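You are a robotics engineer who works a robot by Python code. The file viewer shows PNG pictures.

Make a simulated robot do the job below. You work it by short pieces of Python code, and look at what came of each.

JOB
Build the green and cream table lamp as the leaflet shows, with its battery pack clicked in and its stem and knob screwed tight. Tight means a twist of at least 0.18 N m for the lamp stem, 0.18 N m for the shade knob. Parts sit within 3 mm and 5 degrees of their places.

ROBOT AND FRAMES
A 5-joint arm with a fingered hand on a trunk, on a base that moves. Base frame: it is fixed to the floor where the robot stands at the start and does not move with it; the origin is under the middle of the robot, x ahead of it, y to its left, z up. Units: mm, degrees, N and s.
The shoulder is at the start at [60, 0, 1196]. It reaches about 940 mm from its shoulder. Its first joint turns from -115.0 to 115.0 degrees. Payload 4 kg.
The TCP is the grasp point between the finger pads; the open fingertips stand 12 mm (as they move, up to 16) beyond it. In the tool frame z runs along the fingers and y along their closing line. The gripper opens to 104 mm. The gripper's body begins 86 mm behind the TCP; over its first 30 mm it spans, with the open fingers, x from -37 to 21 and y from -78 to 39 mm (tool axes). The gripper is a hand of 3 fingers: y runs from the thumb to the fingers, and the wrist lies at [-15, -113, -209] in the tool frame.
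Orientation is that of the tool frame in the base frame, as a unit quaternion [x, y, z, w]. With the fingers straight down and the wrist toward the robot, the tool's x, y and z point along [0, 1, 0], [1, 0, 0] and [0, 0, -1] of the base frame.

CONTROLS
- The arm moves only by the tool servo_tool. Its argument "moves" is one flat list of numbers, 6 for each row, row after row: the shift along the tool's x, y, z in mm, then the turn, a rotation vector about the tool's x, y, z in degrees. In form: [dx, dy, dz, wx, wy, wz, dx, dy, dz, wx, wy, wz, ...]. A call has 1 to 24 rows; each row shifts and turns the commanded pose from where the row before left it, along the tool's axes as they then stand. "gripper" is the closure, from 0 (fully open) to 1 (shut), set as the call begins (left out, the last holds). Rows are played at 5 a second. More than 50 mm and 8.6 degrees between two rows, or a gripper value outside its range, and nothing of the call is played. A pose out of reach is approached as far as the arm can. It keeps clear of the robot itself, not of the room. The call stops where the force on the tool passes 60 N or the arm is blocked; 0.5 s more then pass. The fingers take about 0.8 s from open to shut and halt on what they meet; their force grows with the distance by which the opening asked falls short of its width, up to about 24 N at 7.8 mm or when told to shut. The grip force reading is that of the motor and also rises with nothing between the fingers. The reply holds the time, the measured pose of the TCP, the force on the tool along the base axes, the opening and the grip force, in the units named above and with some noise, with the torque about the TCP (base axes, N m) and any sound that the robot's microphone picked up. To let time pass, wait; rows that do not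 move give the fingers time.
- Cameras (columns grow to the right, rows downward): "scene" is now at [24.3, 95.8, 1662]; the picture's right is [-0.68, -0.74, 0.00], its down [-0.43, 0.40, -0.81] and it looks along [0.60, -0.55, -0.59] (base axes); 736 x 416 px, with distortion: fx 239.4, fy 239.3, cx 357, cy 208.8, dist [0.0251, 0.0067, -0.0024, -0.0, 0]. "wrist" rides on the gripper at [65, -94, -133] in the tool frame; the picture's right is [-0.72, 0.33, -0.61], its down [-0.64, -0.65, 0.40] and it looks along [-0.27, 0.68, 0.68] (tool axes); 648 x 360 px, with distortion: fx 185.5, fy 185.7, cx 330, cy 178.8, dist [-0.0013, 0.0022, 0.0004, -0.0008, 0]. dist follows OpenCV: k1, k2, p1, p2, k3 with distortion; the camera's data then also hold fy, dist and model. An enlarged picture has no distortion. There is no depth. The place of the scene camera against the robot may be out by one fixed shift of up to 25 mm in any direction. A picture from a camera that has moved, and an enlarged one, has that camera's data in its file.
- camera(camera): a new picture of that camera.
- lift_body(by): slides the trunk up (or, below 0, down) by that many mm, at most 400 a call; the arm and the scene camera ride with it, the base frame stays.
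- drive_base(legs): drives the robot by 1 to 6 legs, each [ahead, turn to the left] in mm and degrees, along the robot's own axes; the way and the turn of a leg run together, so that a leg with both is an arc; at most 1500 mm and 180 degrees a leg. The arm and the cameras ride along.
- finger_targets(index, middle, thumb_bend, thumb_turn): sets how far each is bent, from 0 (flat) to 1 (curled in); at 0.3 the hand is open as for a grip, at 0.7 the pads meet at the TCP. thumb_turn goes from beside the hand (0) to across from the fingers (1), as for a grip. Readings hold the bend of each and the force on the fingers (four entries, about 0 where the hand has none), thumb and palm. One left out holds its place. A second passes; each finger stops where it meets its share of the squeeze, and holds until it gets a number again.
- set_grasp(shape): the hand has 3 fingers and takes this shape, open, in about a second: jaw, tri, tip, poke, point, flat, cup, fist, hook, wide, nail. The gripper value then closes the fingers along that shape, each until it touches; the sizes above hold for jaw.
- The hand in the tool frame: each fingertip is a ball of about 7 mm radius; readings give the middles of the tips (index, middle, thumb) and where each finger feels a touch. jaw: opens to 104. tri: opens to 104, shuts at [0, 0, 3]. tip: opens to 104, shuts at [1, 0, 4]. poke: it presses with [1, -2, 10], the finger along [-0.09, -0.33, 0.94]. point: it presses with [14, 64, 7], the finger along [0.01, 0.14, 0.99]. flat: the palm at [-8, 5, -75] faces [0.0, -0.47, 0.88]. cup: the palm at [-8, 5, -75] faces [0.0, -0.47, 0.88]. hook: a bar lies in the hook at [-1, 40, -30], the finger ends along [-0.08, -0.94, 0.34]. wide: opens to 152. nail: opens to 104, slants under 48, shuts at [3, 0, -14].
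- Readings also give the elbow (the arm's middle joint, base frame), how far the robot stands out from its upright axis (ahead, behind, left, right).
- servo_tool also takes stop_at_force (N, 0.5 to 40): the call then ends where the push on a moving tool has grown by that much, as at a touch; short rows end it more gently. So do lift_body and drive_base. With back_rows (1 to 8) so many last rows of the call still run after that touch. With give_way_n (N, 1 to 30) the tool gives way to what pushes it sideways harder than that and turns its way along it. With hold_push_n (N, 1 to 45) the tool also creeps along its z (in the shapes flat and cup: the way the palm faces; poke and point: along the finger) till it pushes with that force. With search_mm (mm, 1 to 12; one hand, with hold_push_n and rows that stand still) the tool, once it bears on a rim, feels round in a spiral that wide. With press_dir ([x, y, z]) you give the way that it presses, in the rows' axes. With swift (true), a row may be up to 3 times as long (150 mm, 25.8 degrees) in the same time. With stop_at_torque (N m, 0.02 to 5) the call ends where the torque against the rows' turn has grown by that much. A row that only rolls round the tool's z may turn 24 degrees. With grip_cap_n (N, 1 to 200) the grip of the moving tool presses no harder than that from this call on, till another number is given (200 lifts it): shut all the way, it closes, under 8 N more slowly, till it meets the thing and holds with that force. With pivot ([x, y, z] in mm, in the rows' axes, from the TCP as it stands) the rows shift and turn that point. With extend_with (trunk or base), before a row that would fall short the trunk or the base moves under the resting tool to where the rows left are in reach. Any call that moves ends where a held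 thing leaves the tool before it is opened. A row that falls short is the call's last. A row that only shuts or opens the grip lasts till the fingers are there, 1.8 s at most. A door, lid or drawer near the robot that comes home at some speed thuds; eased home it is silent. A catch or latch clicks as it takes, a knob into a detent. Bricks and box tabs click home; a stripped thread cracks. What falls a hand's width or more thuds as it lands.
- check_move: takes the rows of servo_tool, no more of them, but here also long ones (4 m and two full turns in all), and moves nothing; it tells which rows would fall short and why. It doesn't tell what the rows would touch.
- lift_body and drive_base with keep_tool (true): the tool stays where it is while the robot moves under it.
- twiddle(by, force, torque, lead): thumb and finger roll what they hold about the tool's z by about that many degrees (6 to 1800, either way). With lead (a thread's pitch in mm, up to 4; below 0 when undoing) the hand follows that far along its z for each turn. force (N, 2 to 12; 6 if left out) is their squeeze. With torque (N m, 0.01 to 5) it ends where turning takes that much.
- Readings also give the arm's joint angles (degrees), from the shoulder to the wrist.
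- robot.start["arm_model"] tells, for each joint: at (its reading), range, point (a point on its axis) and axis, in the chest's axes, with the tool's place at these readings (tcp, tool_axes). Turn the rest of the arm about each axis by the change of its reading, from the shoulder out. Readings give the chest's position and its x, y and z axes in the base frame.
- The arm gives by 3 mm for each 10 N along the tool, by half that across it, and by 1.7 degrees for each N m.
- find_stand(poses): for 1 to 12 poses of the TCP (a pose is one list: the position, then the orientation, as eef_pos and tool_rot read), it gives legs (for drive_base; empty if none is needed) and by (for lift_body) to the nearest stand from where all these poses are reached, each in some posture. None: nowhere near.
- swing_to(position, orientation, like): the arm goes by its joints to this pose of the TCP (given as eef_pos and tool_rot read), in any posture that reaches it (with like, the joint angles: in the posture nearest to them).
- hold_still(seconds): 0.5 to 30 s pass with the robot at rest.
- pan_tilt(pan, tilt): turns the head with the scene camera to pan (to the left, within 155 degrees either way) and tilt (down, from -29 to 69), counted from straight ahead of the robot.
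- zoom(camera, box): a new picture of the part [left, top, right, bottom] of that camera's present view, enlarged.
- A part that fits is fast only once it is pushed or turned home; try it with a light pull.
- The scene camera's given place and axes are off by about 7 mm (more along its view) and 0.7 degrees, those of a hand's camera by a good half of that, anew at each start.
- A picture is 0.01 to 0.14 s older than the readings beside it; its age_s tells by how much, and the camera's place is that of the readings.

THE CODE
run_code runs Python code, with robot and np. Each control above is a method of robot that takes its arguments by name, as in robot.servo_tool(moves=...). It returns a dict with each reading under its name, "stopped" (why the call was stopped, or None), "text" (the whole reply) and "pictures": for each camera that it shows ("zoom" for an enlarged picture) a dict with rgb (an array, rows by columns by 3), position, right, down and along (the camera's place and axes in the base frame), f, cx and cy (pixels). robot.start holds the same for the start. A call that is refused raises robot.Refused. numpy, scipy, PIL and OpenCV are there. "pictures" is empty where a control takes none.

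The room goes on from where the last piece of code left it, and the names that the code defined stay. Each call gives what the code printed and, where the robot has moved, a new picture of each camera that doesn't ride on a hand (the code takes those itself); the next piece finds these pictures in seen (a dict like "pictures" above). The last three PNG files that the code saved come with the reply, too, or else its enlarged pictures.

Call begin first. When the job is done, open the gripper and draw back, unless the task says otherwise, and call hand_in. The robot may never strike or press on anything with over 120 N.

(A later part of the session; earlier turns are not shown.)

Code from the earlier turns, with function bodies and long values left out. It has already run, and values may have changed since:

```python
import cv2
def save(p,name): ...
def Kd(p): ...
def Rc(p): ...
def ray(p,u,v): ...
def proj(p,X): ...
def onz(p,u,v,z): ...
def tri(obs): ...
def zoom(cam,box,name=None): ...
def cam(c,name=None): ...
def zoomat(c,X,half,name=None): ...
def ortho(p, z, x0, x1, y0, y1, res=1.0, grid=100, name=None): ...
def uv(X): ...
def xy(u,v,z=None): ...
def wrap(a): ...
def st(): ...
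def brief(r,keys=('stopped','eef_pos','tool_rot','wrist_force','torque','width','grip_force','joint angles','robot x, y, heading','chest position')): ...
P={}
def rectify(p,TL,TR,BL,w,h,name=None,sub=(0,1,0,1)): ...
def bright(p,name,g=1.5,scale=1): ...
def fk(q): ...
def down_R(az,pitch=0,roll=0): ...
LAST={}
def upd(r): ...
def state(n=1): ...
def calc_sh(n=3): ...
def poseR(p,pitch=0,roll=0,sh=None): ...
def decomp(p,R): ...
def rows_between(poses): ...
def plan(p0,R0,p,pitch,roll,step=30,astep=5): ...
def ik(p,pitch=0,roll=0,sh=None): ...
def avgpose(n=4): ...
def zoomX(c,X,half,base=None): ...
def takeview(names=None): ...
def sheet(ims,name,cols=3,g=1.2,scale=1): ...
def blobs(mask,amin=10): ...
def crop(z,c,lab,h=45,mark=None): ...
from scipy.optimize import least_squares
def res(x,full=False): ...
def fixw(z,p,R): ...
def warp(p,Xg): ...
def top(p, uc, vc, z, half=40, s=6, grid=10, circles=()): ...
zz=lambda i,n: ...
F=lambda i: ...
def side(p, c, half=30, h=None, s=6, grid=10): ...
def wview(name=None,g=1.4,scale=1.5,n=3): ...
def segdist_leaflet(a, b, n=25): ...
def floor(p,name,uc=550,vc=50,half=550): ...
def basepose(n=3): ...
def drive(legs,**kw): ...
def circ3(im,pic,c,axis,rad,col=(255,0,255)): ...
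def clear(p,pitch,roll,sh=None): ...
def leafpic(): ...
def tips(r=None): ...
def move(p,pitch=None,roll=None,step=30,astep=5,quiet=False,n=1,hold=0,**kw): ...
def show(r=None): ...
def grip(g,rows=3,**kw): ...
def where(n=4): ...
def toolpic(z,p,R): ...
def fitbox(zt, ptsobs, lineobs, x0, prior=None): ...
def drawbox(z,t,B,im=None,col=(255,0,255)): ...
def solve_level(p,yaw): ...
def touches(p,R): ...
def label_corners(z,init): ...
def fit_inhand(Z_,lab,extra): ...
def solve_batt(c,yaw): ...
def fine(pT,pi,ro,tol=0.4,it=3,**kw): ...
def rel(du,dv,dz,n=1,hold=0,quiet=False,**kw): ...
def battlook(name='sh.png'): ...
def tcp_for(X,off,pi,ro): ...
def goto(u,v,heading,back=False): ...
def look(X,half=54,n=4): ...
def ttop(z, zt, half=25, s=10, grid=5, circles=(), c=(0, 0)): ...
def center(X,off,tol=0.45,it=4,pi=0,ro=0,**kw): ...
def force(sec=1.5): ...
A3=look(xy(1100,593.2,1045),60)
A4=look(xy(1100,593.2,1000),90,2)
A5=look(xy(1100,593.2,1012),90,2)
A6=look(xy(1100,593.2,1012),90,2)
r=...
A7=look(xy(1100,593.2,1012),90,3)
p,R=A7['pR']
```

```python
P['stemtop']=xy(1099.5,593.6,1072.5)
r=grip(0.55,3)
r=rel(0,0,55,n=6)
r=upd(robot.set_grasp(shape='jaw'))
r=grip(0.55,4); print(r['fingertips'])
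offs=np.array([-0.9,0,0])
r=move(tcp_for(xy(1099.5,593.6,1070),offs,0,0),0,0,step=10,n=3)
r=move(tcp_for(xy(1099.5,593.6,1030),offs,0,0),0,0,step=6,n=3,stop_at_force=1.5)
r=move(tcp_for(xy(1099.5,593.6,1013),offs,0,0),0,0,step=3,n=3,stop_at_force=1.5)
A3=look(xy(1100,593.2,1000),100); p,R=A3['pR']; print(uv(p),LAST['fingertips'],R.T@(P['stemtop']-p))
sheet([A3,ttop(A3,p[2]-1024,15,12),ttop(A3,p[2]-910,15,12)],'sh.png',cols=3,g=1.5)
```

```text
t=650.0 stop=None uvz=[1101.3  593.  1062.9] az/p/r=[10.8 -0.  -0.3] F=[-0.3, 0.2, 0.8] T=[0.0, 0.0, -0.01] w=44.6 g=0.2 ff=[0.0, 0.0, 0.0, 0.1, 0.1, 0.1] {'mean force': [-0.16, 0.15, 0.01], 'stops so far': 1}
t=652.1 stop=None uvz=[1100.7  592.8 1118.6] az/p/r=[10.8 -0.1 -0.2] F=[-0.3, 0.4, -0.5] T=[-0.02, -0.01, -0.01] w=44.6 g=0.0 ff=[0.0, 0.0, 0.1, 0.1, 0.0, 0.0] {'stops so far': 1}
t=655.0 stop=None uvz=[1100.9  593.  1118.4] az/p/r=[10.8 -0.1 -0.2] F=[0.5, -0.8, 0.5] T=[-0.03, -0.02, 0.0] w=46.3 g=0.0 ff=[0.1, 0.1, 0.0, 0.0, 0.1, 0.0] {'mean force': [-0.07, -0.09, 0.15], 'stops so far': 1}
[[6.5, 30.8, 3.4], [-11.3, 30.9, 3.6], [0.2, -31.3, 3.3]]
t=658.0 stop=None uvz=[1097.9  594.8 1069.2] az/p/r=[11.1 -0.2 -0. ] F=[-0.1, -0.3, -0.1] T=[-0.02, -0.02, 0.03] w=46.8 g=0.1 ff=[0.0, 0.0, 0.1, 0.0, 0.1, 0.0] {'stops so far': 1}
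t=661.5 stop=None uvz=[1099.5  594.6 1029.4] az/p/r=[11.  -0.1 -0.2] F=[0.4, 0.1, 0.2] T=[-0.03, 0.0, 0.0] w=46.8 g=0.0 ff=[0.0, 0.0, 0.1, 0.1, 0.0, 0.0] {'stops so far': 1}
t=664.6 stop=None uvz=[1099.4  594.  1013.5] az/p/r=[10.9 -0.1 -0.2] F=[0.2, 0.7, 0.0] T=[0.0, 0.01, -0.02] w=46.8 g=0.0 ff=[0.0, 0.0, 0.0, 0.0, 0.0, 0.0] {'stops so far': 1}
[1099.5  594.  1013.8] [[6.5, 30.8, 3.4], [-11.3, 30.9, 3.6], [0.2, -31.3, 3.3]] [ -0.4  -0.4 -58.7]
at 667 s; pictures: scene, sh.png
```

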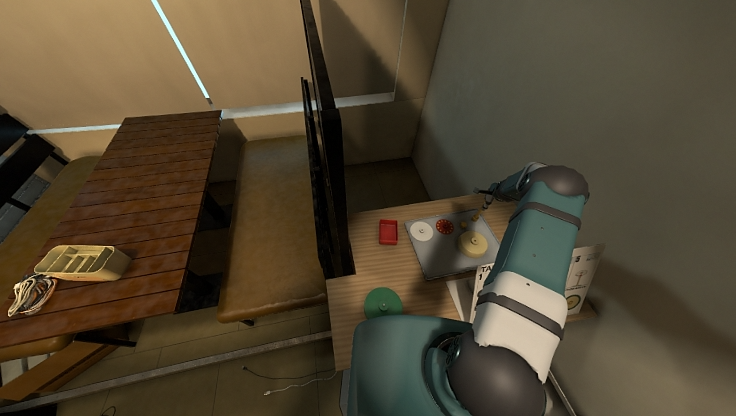

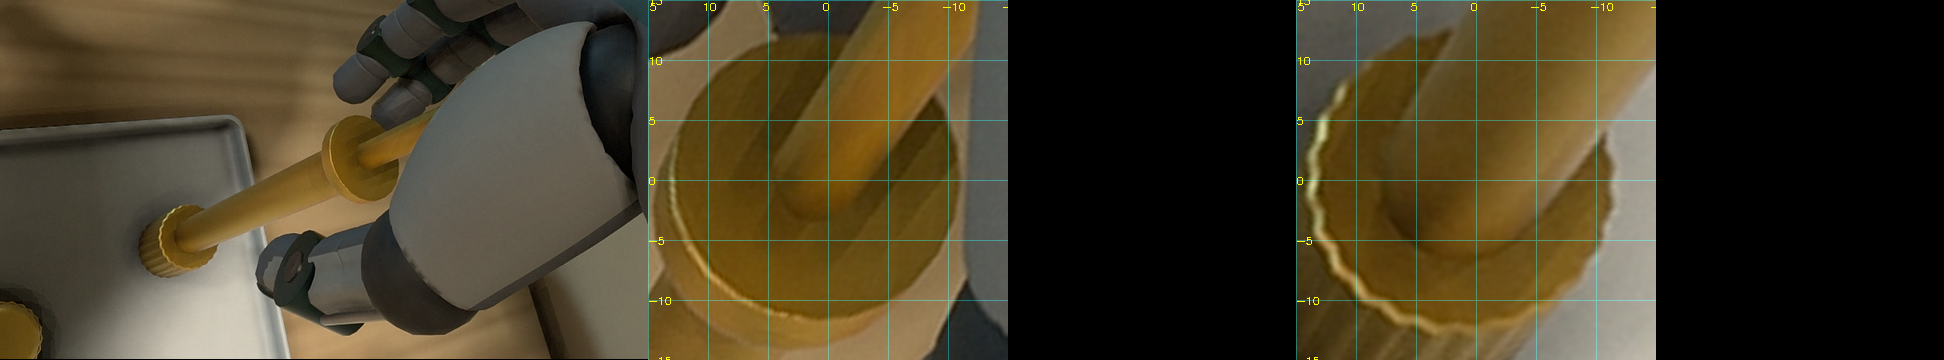

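```python
r=upd(robot.servo_tool(moves=[1.8,0.3,0,0,0,0]))
r=grip(0.72,3); print(r['fingertips'])
A4=look(xy(1100,593.2,1000),100,2)
r=grip(1.0,8,grip_cap_n=6); print(r['fingertips'])
r=grip(1.0,5,grip_cap_n=12); print(r['fingertips'])
A5=look(xy(1100,593.2,1000),100,2)
sheet([A4,A5],'sh.png',cols=2,g=1.5,scale=1.3)
sheet([ttop(A,z,15,12) for A in (A4,A5) for z in (-10.2,103.8)],'sh2.png',cols=4,g=1.5)
```

```text
t=668.7 stop=None uvz=[1098.4  595.4 1013.6] az/p/r=[11.1 -0.1  0. ] F=[-0.4, 0.0, 0.3] T=[0.0, 0.01, 0.02] w=30.9 g=0.0 ff=[0.0, 0.0, 0.1, 0.0, 0.1, 0.0] {'mean force': [-0.23, 0.09, 0.08], 'stops so far': 1}
[[5.7, 20.6, 4.3], [-10.8, 22.6, 4.1], [-0.1, -23.2, 2.7]]
t=673.0 stop=None uvz=[1098.2  595.7 1013.1] az/p/r=[11.1 -0.1 -0. ] F=[1.0, -1.0, 1.0] T=[-0.03, -0.07, 0.01] w=9.4 g=5.6 ff=[2.6, 4.2, 0.0, 0.0, 5.2, 0.1] {'mean force': [0.21, 0.06, 0.03], 'touch': [[2.6, 8.0, -1.9], [-8.5, 5.8, 3.9], [-0.5, -10.6, -5.6]], 'stops so far': 1}
[[6.2, 10.1, 2.4], [-11.1, 10.0, 4.0], [0.7, -11.6, 3.3]]
t=674.0 stop=None uvz=[1098.4  595.5 1013.2] az/p/r=[11.1 -0.  -0.1] F=[0.6, -0.5, 0.1] T=[-0.01, -0.07, 0.01] w=8.8 g=8.4 ff=[3.9, 6.1, 0.0, 0.0, 7.3, 0.0] {'mean force': [0.75, -0.41, -0.09], 'touch': [[3.1, 8.5, -2.5], [-8.0, 5.6, 2.9], [-0.6, -9.8, -7.7]], 'stops so far': 1}
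[[6.2, 8.5, 2.5], [-11.1, 10.0, 4.0], [1.0, -12.5, 2.2]]
at 675 s; pictures: scene, sh.png, sh2.png
```

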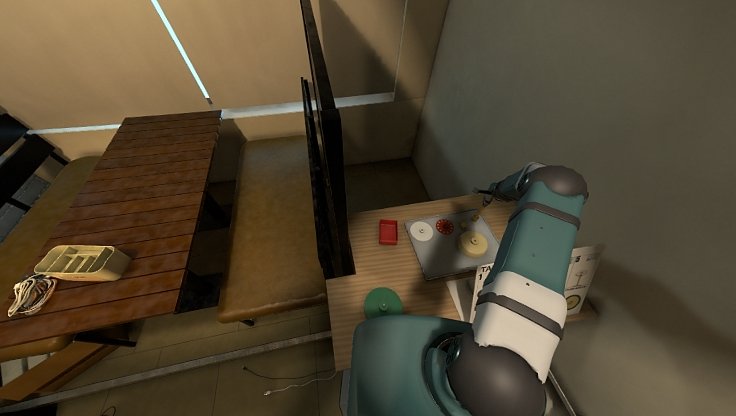

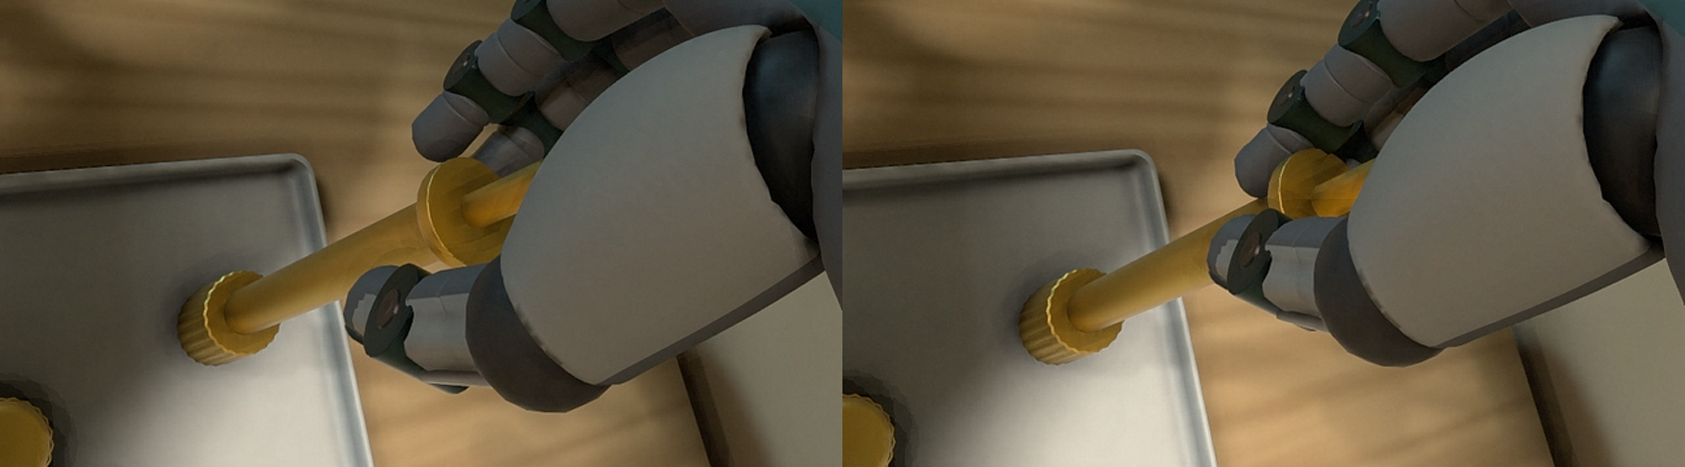

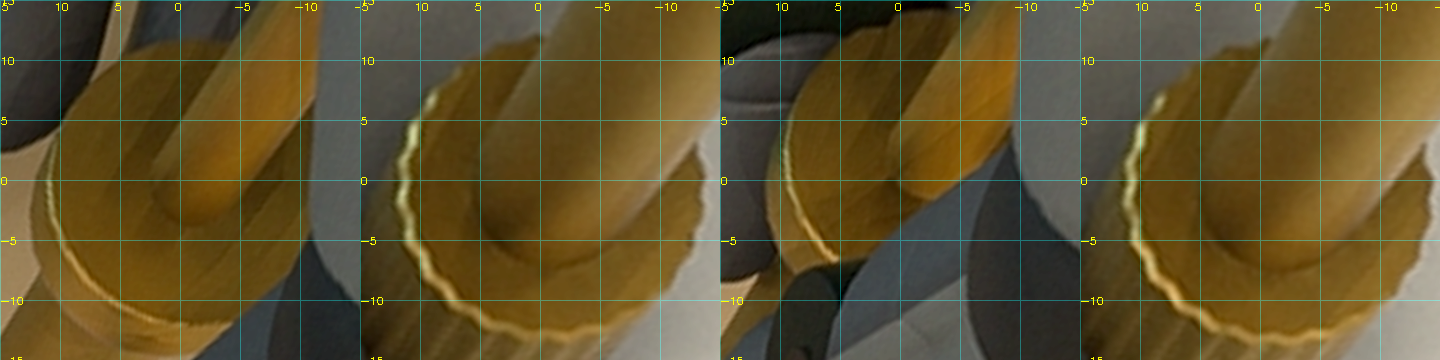

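```python
r=grip(1.0,5,grip_cap_n=18); print(r['fingertips'])
r=rel(0,0,10,n=5)
A6=look(xy(1100,593.2,1005),100,2); print(force().tolist(),LAST['fingertips'],LAST['touch'])
sheet([A6,ttop(A6,-10.2,15,12),ttop(A6,103.8,15,12)],'sh.png',cols=3,g=1.5)
```

```text
t=676.2 stop=None uvz=[1098.6  595.5 1013.4] az/p/r=[11.1 -0.  -0.1] F=[1.6, -0.8, -0.6] T=[-0.01, -0.08, -0.02] w=7.5 g=12.5 ff=[5.6, 8.5, 0.0, 0.1, 10.8, 0.1] {'mean force': [1.0, -0.25, -0.14], 'touch': [[2.3, 8.3, -1.8], [-9.0, 6.3, 3.9], [-0.9, -10.8, -7.5]], 'stops so far': 1}
[[4.2, 8.0, 2.4], [-10.8, 8.8, 3.8], [0.4, -11.1, 2.4]]
t=678.7 stop=None uvz=[1098.1  594.3 1023.8] az/p/r=[11.   0.1 -0.1] F=[1.0, -0.5, -2.3] T=[-0.05, -0.16, 0.04] w=8.5 g=18.6 ff=[8.5, 13.2, 0.1, 0.0, 16.1, 0.1] {'touch': [[1.6, 6.9, -2.2], [-9.5, 6.5, 3.7], [-0.8, -8.8, -6.4]], 'stops so far': 1}
[1.12, 0.53, -2.18] [[5.5, 6.5, 1.9], [-12.4, 9.8, 2.6], [0.3, -10.0, 2.1]] [[2.5, 6.6, -2.3], [-9.1, 6.8, 2.6], [-1.5, -8.9, -5.5]]
at 681 s; pictures: scene, sh.png
```

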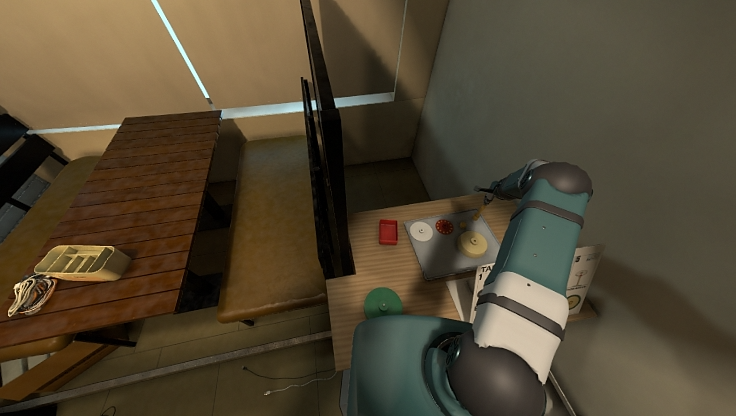

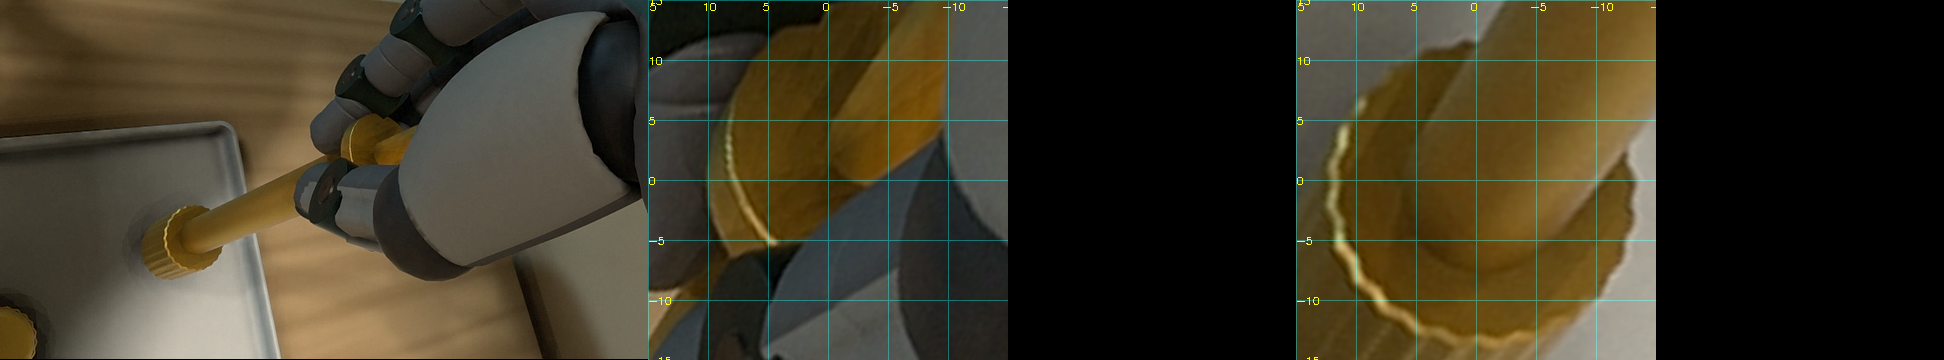

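```python
for k in range(3):
    r=rel(0,0,6,n=3,stop_at_force=5); print(force(1).tolist(),LAST['torque'])
A6=look(xy(1100,593.2,1005),100,2); print(LAST['fingertips'],LAST['touch'])
A7=look(xy(1100,593.2,895),54,1)
sheet([A6,A7,ttop(A6,-10.2,15,12),ttop(A6,103.8,15,12)],'sh.png',cols=2,g=1.5)
```

```text
t=683.4 stop=None uvz=[1099.3  595.1 1030.5] az/p/r=[11.  -0.1  0. ] F=[-0.1, 0.3, -2.0] T=[-0.01, -0.02, -0.02] w=8.5 g=17.6 ff=[7.9, 12.2, 0.0, 0.1, 15.1, 0.1] {'touch': [[2.2, 7.7, -1.7], [-9.4, 6.1, 2.6], [-1.3, -6.7, -0.6]], 'stops so far': 1}
[0.08, -0.29, -1.84] [-0.01, 0.0, 0.0]
t=686.0 stop=None uvz=[1097.8  596.5 1036.4] az/p/r=[11.2 -0.   0.1] F=[0.8, -0.8, -2.2] T=[-0.01, -0.02, 0.02] w=7.5 g=18.0 ff=[5.4, 11.0, 0.0, 0.0, 14.1, 0.1] {'touch': [[2.0, 6.9, -1.9], [-9.9, 6.2, 2.3], [-2.1, -6.9, -0.5]], 'stops so far': 1}
[0.09, 0.23, -1.68] [-0.03, -0.01, -0.01]
t=688.6 stop=None uvz=[1097.4  596.2 1042.9] az/p/r=[11.2 -0.   0. ] F=[-0.1, 0.4, -2.2] T=[-0.03, -0.01, 0.02] w=6.6 g=17.7 ff=[0.0, 13.7, 0.0, 0.0, 15.7, 0.0] {'touch': [None, [-8.3, 7.3, 2.7], [-0.2, -5.4, 1.0]], 'stops so far': 1}
[0.17, -0.1, -1.39] [-0.05, -0.02, -0.02]
[[5.6, 1.2, 1.4], [-9.8, 11.5, 3.7], [1.3, -8.5, 2.3]] [None, [-7.9, 6.8, 3.3], [-1.0, -5.5, 1.4]]
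at 691 s; pictures: scene, sh.png
```

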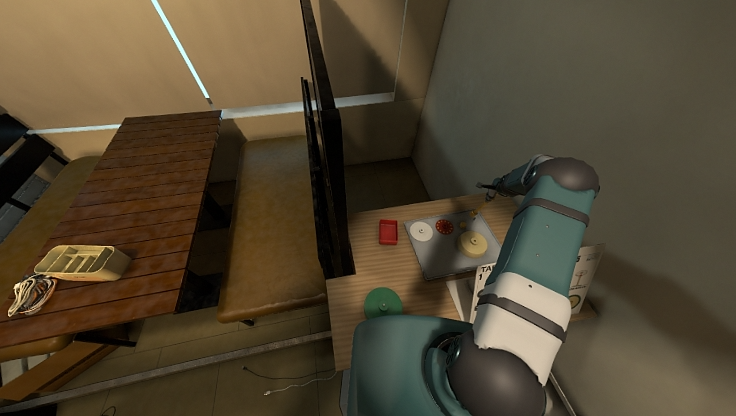

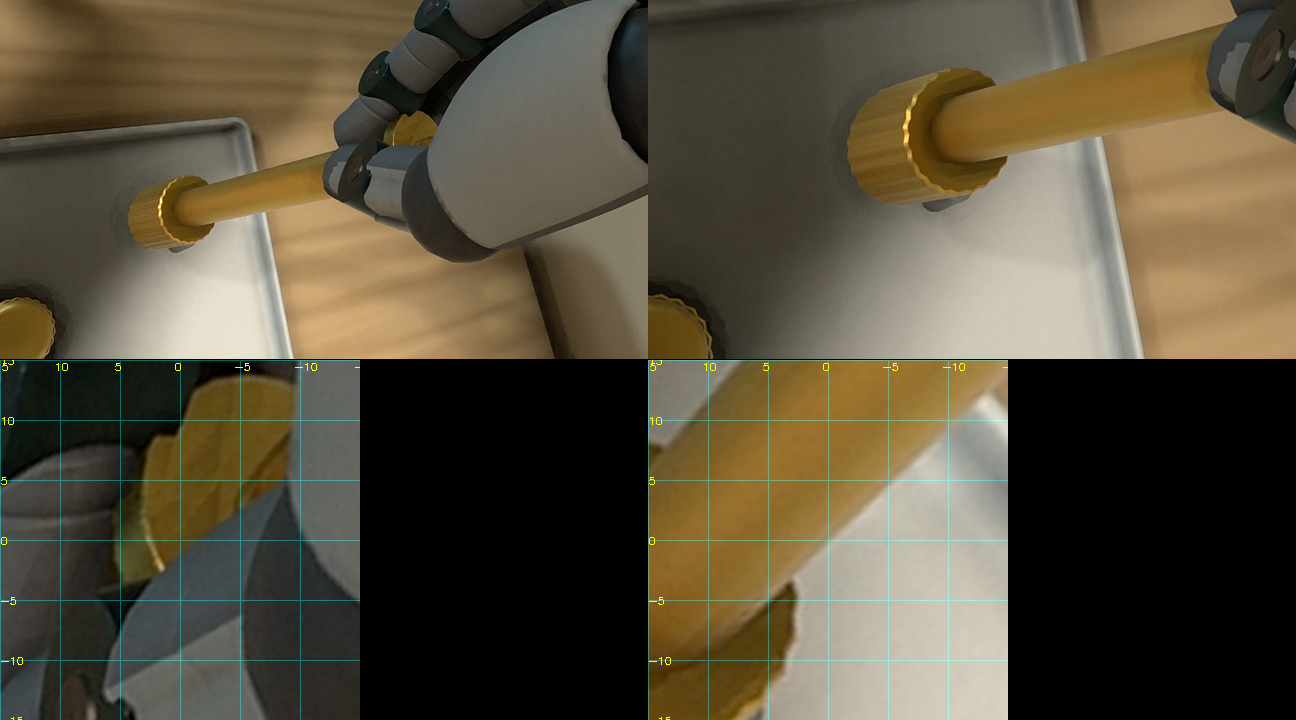

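```python
A8=look(xy(1100,593.2,960),80,1); p,R=A8['pR']; print(LAST['fingertips'],LAST['touch'],LAST['finger forces'],LAST['grip_force'])
def cyl_outline(z,base,d,secs,im=None,col=(255,0,255)):
    im=z['rgb'].copy() if im is None else im
    for t,rad in secs: circ3(im,z,base+d*t,d,rad,col)
    return im
STEM=[(0,13),(24,13),(24,7),(80,7),(134,12),(138,12),(186.5,3.75)]
zt=toolpic(A8,p,R)
nt=np.array([15.3,-6,102]); ct=np.array([-9,3,-10]); d=(ct-nt)/np.linalg.norm(ct-nt)
Sz=zoomX('scene',xy(1090,600,960),40)
sheet([cyl_outline(zt,nt-24*d,d,STEM),Sz],'sh.png',cols=2,g=1.6,scale=1.4)
```

```text
[[5.6, 1.2, 1.4], [-9.8, 11.5, 3.7], [1.3, -8.5, 2.3]] [None, [-8.3, 7.2, 2.6], [-1.3, -4.8, 0.9]] [0.1, 13.4, 0.1, 0.0, 14.9, 0.0] 18.3
at 692 s; pictures: scene
```

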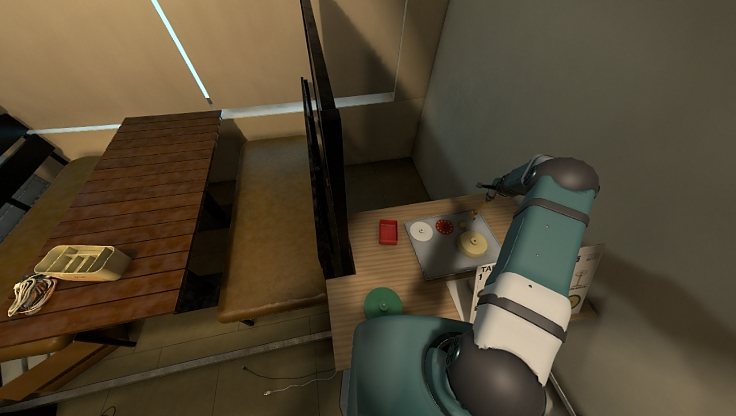

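View /workdir/runs/start0/sh.png

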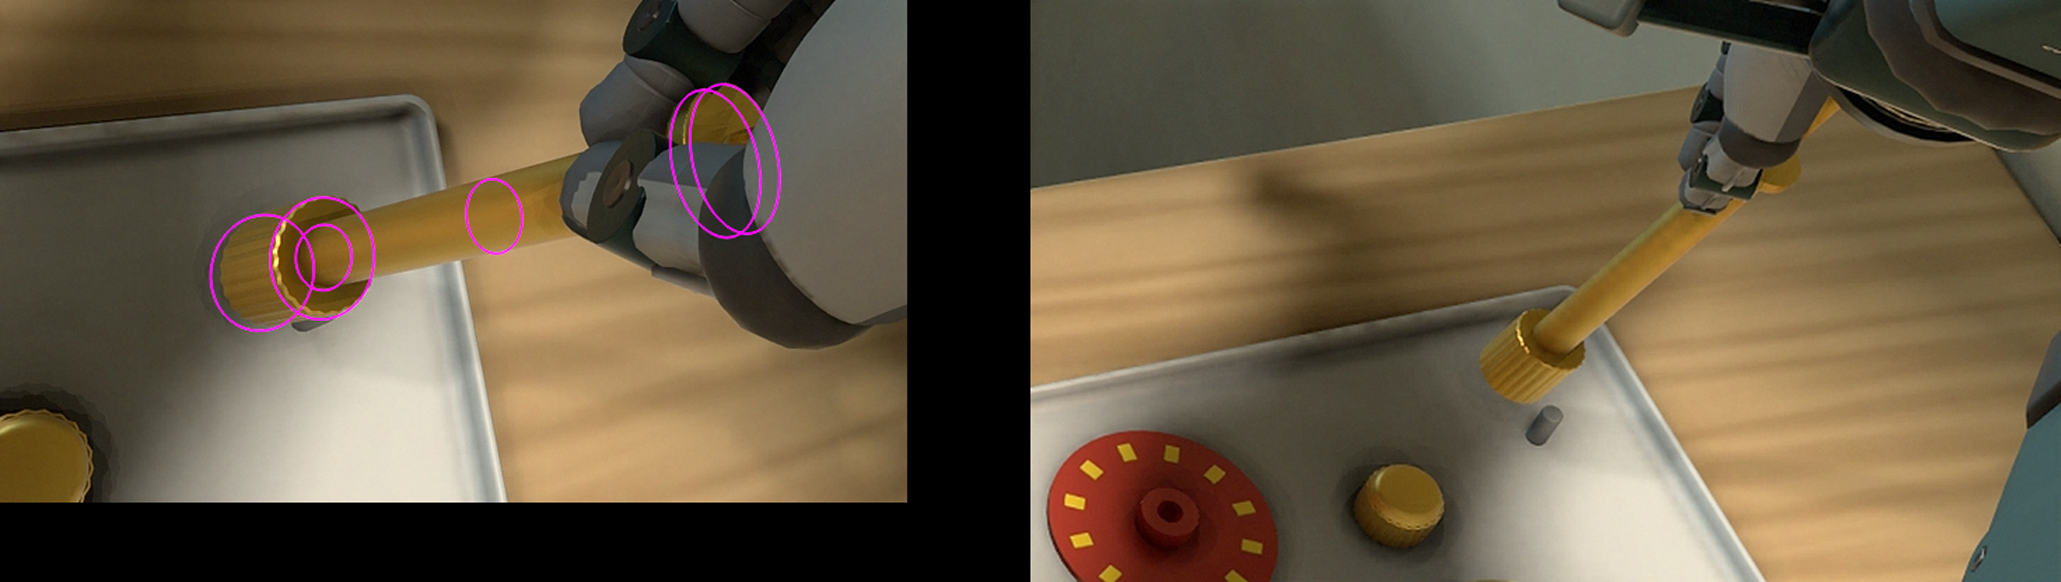

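```python
k=1/1.4
LM=[(P['red'],((1169-1030)*k,511*k)),(xy(1099.5,593.6,885.5),((1538-1030)*k,435*k))]
for X,q in LM: print(proj(Sz,X)[0]-q)
def shiftpic(z,LM):
    e=np.mean([np.array(q)-proj(z,X)[0] for X,q in LM],0); z=dict(z); z['cx']+=e[0]; z['cy']+=e[1]; return z
Sz2=shiftpic(Sz,LM[1:])
o,w=ray(Sz2,(1552-1030)*k,413*k); pg=xy(1099.5,593.6,0); t=np.linalg.lstsq(np.c_[w,-np.array([0,0,1.])],pg-o,rcond=None)[0]; print('peg top',t[1])
def edge_pts(z,base,d,spans,W=7):
    im=cv2.GaussianBlur(z['rgb'].astype(np.float32),(0,0),0.8); out=[]
    for t0,t1,rad,n in spans:
        for t in np.linspace(t0,t1,n):
            c=base+d*t; vv=c-z['position']; s=np.cross(d,vv); s/=np.linalg.norm(s)
            for sg in (1,-1):
                a,b=proj(z,[c+sg*s*rad,c+sg*s*rad+d]); tt=(b-a)/np.linalg.norm(b-a); nn=np.array([-tt[1],tt[0]])
                ss=np.arange(-W,W+.01,0.25); q=a+ss[:,None]*nn
                if q.min()<2 or q[:,0].max()>im.shape[1]-3 or q[:,1].max()>im.shape[0]-3: continue
                pr=sum(cv2.remap(im,(q[:,0]+j*tt[0]).astype(np.float32)[None],(q[:,1]+j*tt[1]).astype(np.float32)[None],cv2.INTER_LINEAR)[0] for j in (-2,-1,0,1,2))
                g=np.linalg.norm(pr[4:]-pr[:-4],axis=1); i=np.argmax(g); out.append((z,q[i+2],rad))
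    return out
def fit_axis(views,base,d,it=3,W=(10,5,3)):
    for k_ in range(it):
        E=[e for z,sp in views for e in edge_pts(z,base,d,sp,W[k_])]; rays=[ray(z,*q) for z,q,rad in E]
        a=np.cross(d,[1.,0,0]); a/=np.linalg.norm(a); b=np.cross(d,a)
        def mk(x):
            b0=base+a*x[0]+b*x[1]; t=base+d*130+a*x[2]+b*x[3]; return b0,(t-b0)/np.linalg.norm(t-b0)
        def f(x):
            b0,dd=mk(x); out=[]
            for (o,w),(z,q,rad) in zip(rays,E):
                n=np.cross(dd,w); out.append(abs((o-b0)@n)/np.linalg.norm(n)-rad)
            return np.r_[out,x*0.01]
        s=least_squares(f,np.zeros(4),loss='cauchy',f_scale=0.25); base,d=mk(s.x)
    return base,d,np.median(np.abs(s.fun)),E
b0=p+R@(nt-24*d); d0=R@d
bS,dS,e,E=fit_axis([(A8,[(3,20,12.8,5),(40,100,7,14)]),(Sz2,[(3,20,12.8,5),(40,105,7,14)])],b0,d0)
print(uv(bS),uv(dS).round(3).tolist(),e,'tool',R.T@(bS-p),(R.T@dS).round(3).tolist())
ims=[cyl_outline(z,bS,dS,STEM) for z in (A8,Sz2)]
for z,q,rad in E: cv2.circle(ims[0 if z is A8 else 1],(int(round(q[0])),int(round(q[1]))),1,(0,255,0),-1)
sheet(ims,'sh2.png',cols=2,g=1.6,scale=1.4)
```

```text
[-23.  -13.1]
[-27.1 -11.8]
peg top 899.8391878847386
[1079.1  603.3  915.1] [0.19, -0.087, 0.978] 0.09091554039428873 tool [ 19.3  -6.2 125.7] [-0.199, 0.064, -0.978]
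at 692 s; pictures: none, as the robot has not moved
```

View /workdir/runs/start0/sh2.png

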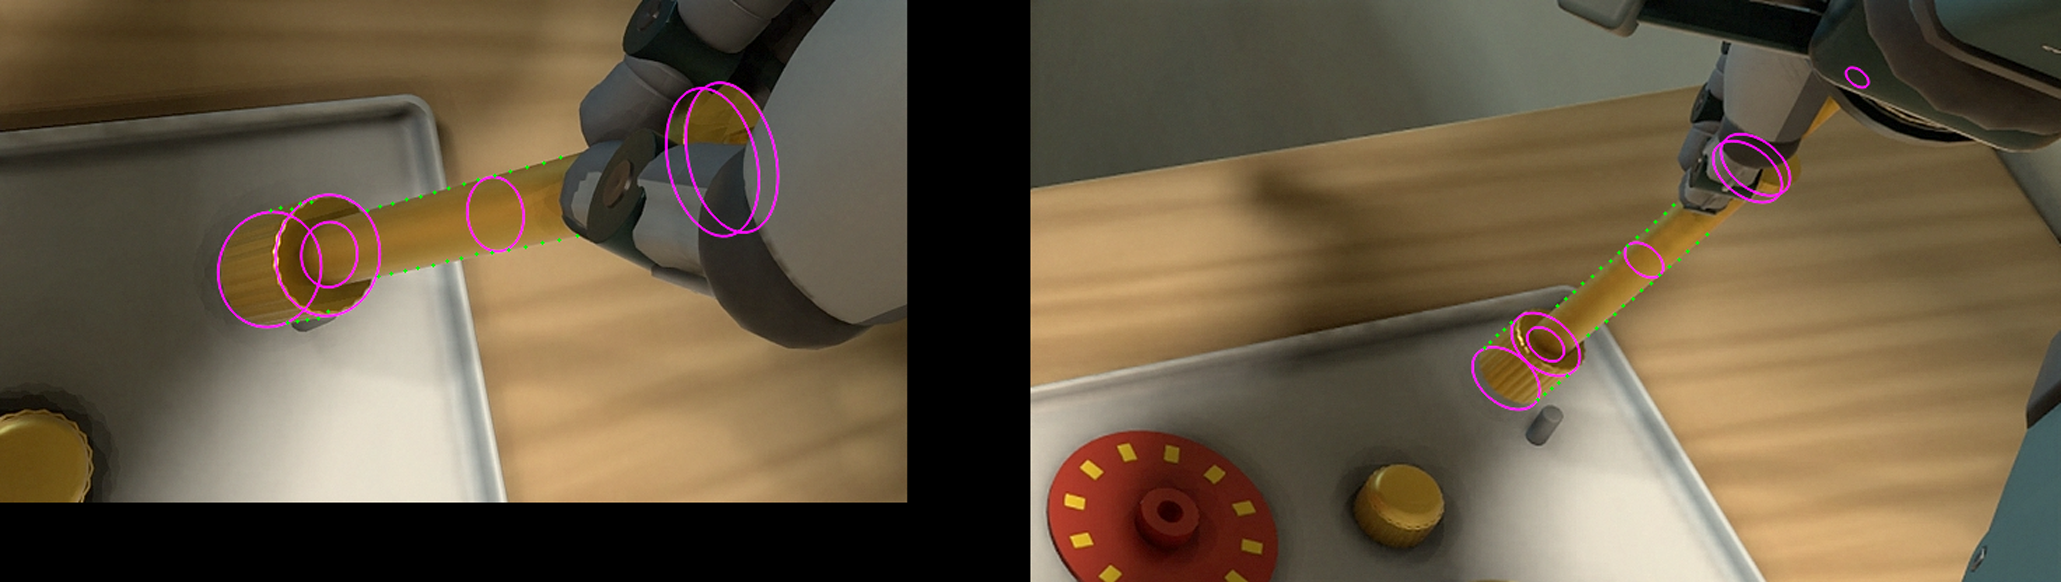

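```python
bT=np.array([19.8,-7,125.]); dT=np.array([-0.205,0.072,-0.976]); dT/=np.linalg.norm(dT)
def solve_up(X,bT,dT):
    def f(x):
        R=poseR(x[:3],x[3],x[4]); return np.r_[x[:3]+R@bT-X,(R@dT)[:2]*100]
    s=least_squares(f,np.r_[X+[0,0,125],0,0]); return s.x[:3],s.x[3],s.x[4]
pT,pi,ro=solve_up(xy(1099.5,593.6,915),bT,dT); print(uv(pT),pi,ro,clear(pT,pi,ro))
r=move(pT,pi,ro,step=4,astep=2.5,n=2,stop_at_force=2.5)
r=rel(0,0,-7,n=4,stop_at_force=2)
def stemlook(X,bT,dT,LM):
    A=look(X+[0,0,50],80,3); p,R=A['pR']; S_=zoomX('scene',X+[0,0,45],36)
    print('foot',uv(p+R@bT),uv(R@dT).round(3).tolist(),LAST['fingertips'],LAST['finger forces'])
    return A,S_,p,R
A8,Sz,p,R=stemlook(xy(1099.5,593.6,900),bT,dT,None)
Sz2=dict(Sz); Sz2['cx']+=27.1*Sz['f']/Sz2_f if 'Sz2_f' in globals() else 27.1; Sz2['cy']+=11.8
PEG=[(0,3.5),(14.3,3.5)]
ims=[cyl_outline(z,p+R@bT,R@dT,STEM) for z in (A8,Sz2)]
ims=[cyl_outline(z,xy(1099.5,593.6,885.5),np.array([0,0,1.]),PEG,im,(0,255,0)) for z,im in zip((A8,Sz2),ims)]
sheet(ims,'s_a.png',cols=2,g=1.6,scale=1.4)
```

```text
[1092.9  594.6 1041.6] 5.590008912920754 -17.635251757491016 166.48188519406213
t=694.8 stop=None uvz=[1093.4  595.4 1042.9] az/p/r=[ 12.3   5.5 -17.5] F=[0.0, -0.4, -1.9] T=[0.0, 0.0, 0.04] w=6.5 g=18.2 ff=[0.1, 13.2, 0.0, 0.0, 14.4, 0.0] {'touch': [None, [-8.0, 6.0, 2.7], [0.1, -6.2, 0.3]], 'stops so far': 1}
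t=696.5 stop=None uvz=[1093.3  596.3 1035.7] az/p/r=[ 12.4   5.5 -17.5] F=[0.2, 0.2, -2.3] T=[0.01, 0.03, 0.01] w=6.5 g=18.1 ff=[0.0, 13.1, 0.1, 0.0, 14.5, 0.0] {'touch': [None, [-7.9, 5.5, 3.2], [-0.4, -6.0, 1.3]], 'stops so far': 1}
foot [1099.6  595.2  909.2] [0.001, -0.0, 1.0] [[5.6, 1.2, 1.4], [-10.5, 10.0, 4.3], [2.5, -9.3, 1.9]] [0.0, 13.2, 0.1, 0.0, 14.6, 0.0]
at 698 s; pictures: scene
```

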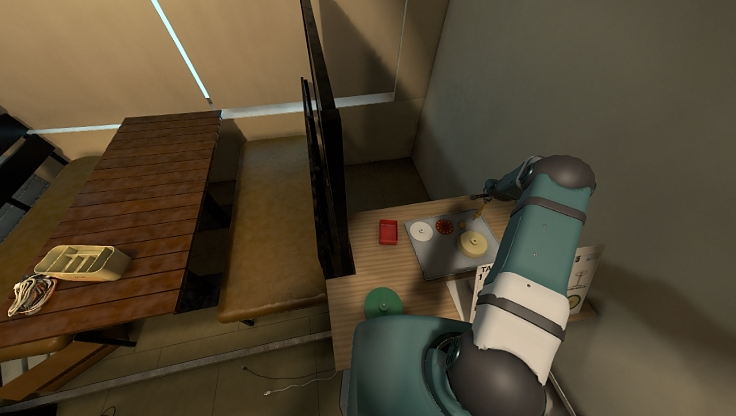

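View /workdir/runs/start0/s_a.png

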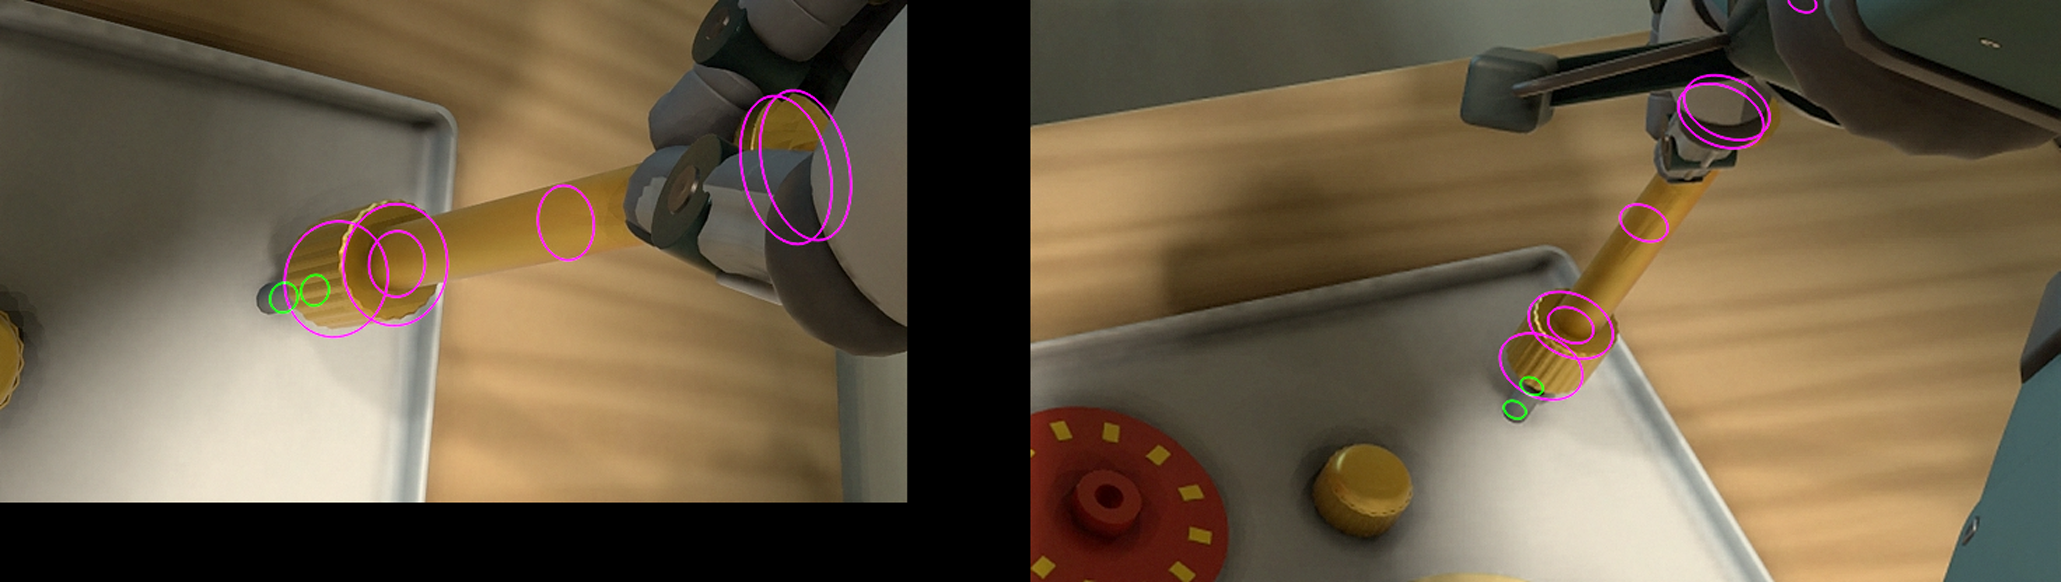

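```python
zf=(p+R@bT)[2]
A9=look(xy(1099.5,593.6,910),54,2); p,R=A9['pR']
sheet([top(A9,1099,594,885,20,10,5),top(A9,1099,594,zf,20,10,5),top(A9,1099,594,zf+24,20,10,5),top(Sz2,1099,594,885,20,10,5),top(Sz2,1099,594,zf,20,10,5),top(Sz2,1099,594,zf+24,20,10,5)],'sh.png',cols=3,g=1.7)
```

```text
at 699 s; pictures: scene, sh.png
```

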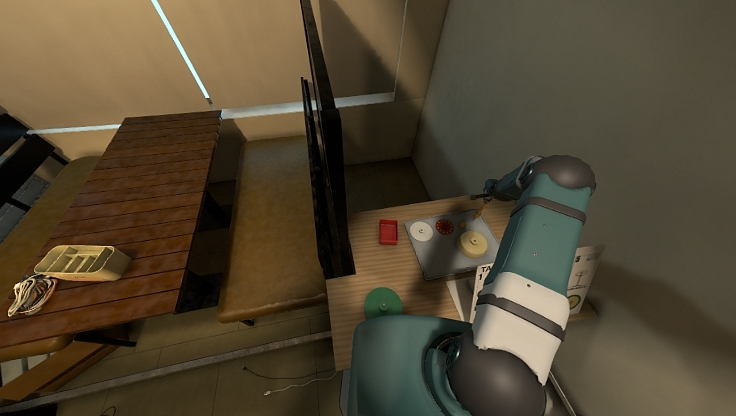

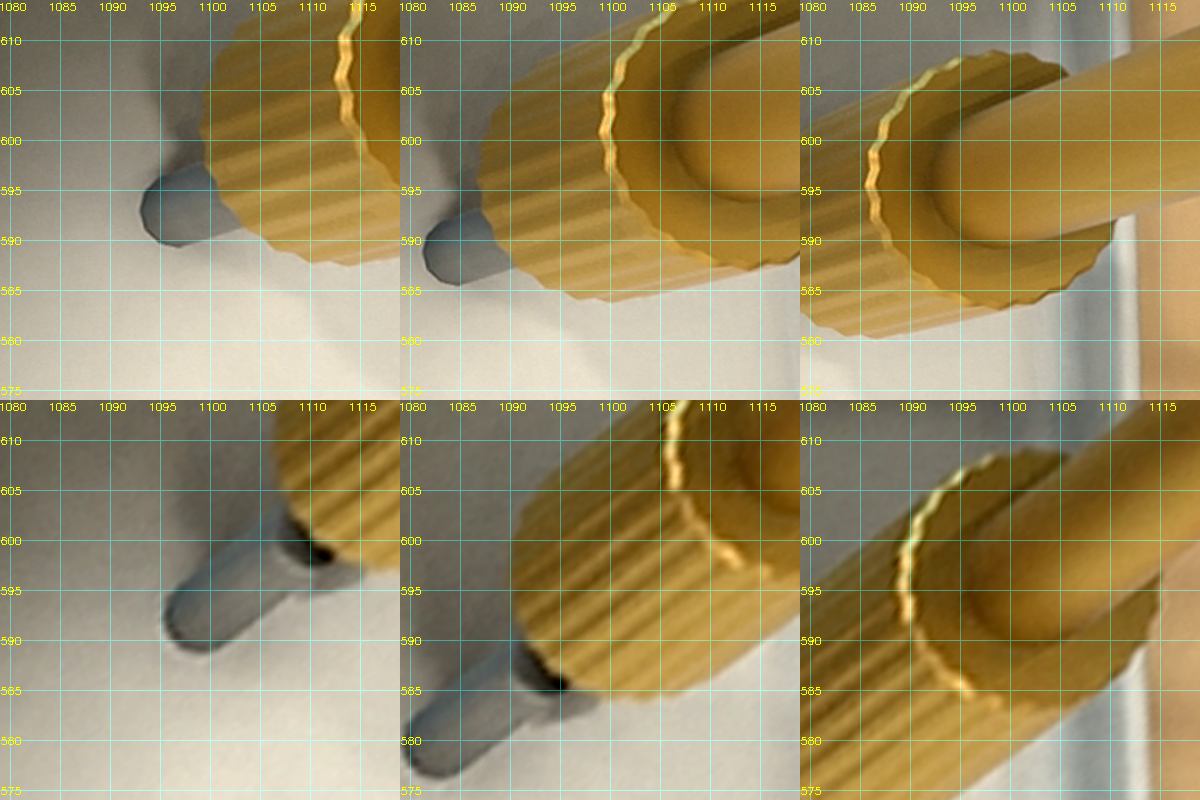

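```python
p0=p.copy()
r=rel(-2.1,-3.0,-8,n=4,stop_at_force=2); p,R=state(3); print('moved',uv(p-p0))
e=uv(p-p0)[:2]-[-2.1,-3.0]
r=rel(-e[0],-e[1],-2,n=1,stop_at_force=2); p,R=state(2); print('moved',uv(p-p0))
r=rel(0,0,-12,n=12,stop_at_force=1.5)
A9=look(xy(1099.5,593.6,920),70,2); p,R=A9['pR']; print('moved',uv(p-p0),'foot',uv(p+R@bT),force(1).tolist(),LAST['torque'],LAST['fingertips'])
sheet([A9,zoomX('scene',xy(1099.5,593.6,945),36)],'sh.png',cols=2,g=1.6,scale=1.2)
```

```text
t=700.8 stop=None uvz=[1091.5  591.9 1027.4] az/p/r=[ 12.2   5.5 -17.6] F=[-0.3, 0.1, -0.2] T=[0.0, 0.01, -0.03] w=5.7 g=17.5 ff=[0.0, 12.8, 0.0, 0.0, 14.3, 0.0] {'touch': [None, [-7.9, 6.6, 3.5], [0.1, -6.6, 0.7]], 'stops so far': 1}
moved [-1.7 -4.4 -8.1]
t=703.4 stop=None uvz=[1090.9  593.6 1025.3] az/p/r=[ 12.4   5.5 -17.5] F=[-0.7, 0.1, -1.6] T=[0.01, 0.0, -0.04] w=5.7 g=17.4 ff=[0.0, 12.7, 0.1, 0.0, 14.3, 0.0] {'touch': [None, [-7.4, 6.1, 3.9], [0.5, -6.5, 0.7]], 'stops so far': 1}
moved [ -2.1  -2.5 -10. ]
t=707.6 stop=None uvz=[1092.5  592.9 1014.1] az/p/r=[ 12.3   5.5 -17.6] F=[-0.5, -0.5, -1.9] T=[-0.02, 0.02, -0.01] w=6.0 g=17.4 ff=[0.0, 12.7, 0.0, 0.1, 14.3, 0.0] {'touch': [None, [-8.3, 6.2, 3.2], [0.0, -5.7, 1.5]], 'stops so far': 1}
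moved [ -0.7  -3.1 -21.5] foot [1098.9  592.1  887.8] [-0.0, -0.11, -1.56] [0.03, 0.03, 0.04] [[5.6, 1.2, 1.4], [-10.5, 10.0, 4.3], [1.9, -9.7, 3.3]]
at 710 s; pictures: scene, sh.png
```

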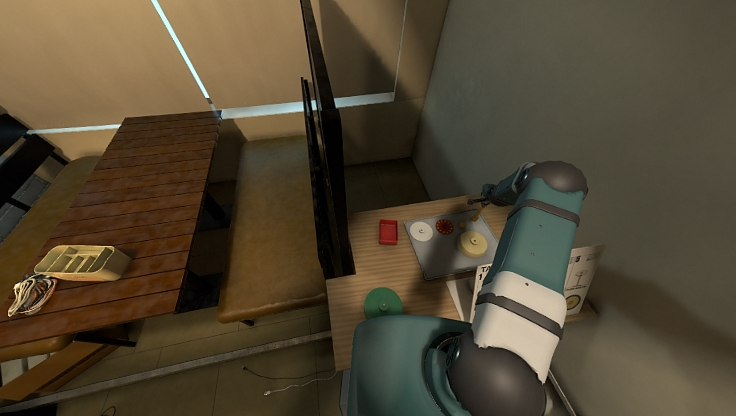

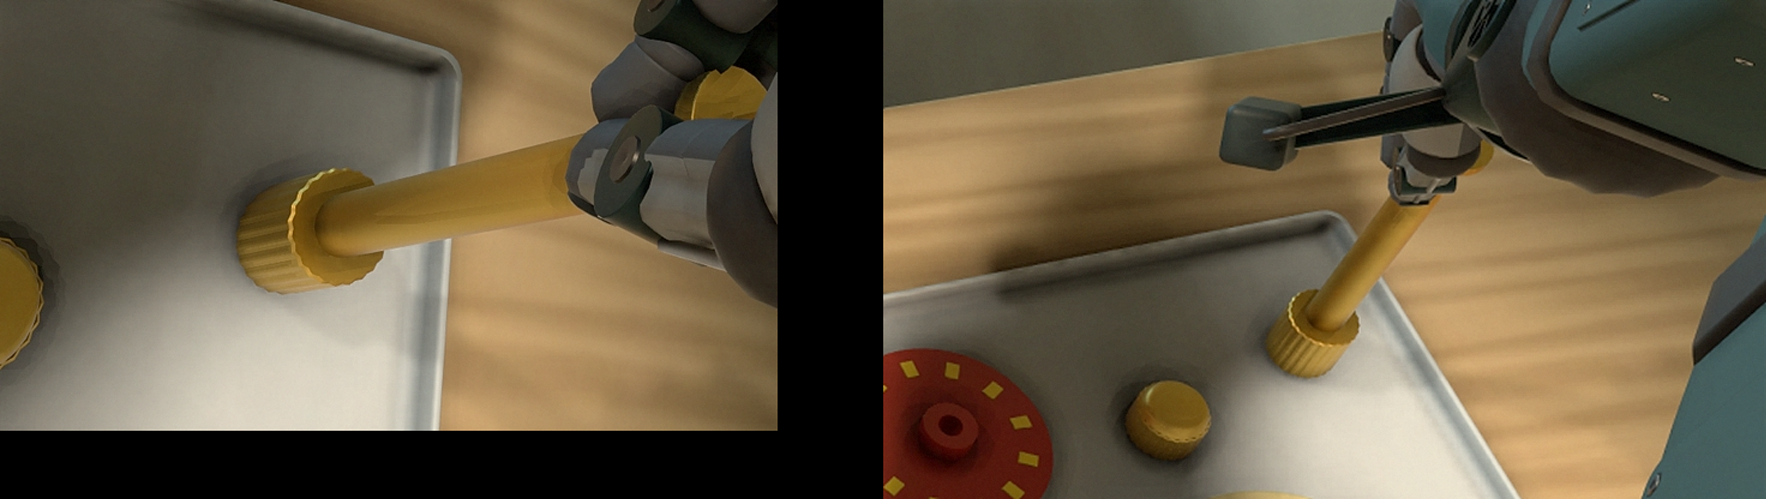

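```python
r=rel(0,0,-7,n=7,stop_at_force=2); p,R=state(2); print('foot',uv(p+R@bT),force(1).tolist())
r=grip(0.55,5)
r=move(xy(1098,594,1095),None,None,step=10)
r=move(xy(1099,594,1100),0,0,step=10)
A7=look(xy(1099,594,1020),90,4); p,R=A7['pR']
sheet([top(A7,1099,594,z,20,10,5) for z in (1072.5,1024,910)],'sh2.png',cols=3,g=1.5)
```

```text
t=711.7 stop=stopped in row 5: the force on the tool changed by as much as was asked; the commanded pose now lies on the row's line, as far along as the tool got uvz=[1091.1  594.  1010.8] az/p/r=[ 12.4   5.5 -17.4] F=[0.2, 0.0, -2.4] T=[0.01, 0.04, 0.02] w=6.0 g=17.6 ff=[0.0, 12.7, 0.0, 0.1, 14.5, 0.0] {'touch': [None, [-7.2, 5.6, 3.5], [-0.1, -5.7, 0.7]], 'stops so far': 1, 'stopped in row 5': "the force on the tool changed by as much as was asked; the commanded pose now lies on the row's line, as far along as the tool got"}
foot [1097.6  593.1  884.2] [-0.05, -0.54, -1.31]
t=715.9 stop=None uvz=[1090.7  594.2 1010.8] az/p/r=[ 12.4   5.5 -17.5] F=[0.3, -0.1, -0.4] T=[0.01, 0.02, 0.01] w=46.7 g=0.1 ff=[0.0, 0.1, 0.0, 0.0, 0.1, 0.0] {'mean force': [-0.01, -0.05, -0.13], 'stops so far': 1}
t=718.6 stop=None uvz=[1098.   593.2 1094.6] az/p/r=[ 11.9   5.6 -17.5] F=[1.3, 0.9, 0.9] T=[-0.05, -0.02, 0.0] w=46.7 g=0.1 ff=[0.1, 0.0, 0.0, 0.0, 0.0, 0.0] {'stops so far': 1}
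t=720.2 stop=None uvz=[1098.5  593.2 1101.5] az/p/r=[11.  -0.2  0.3] F=[0.1, -0.4, -0.5] T=[0.01, 0.03, -0.01] w=46.7 g=0.0 ff=[0.0, 0.0, 0.0, 0.1, 0.1, 0.1] {'stops so far': 1}
at 722 s; pictures: scene, sh2.png
```

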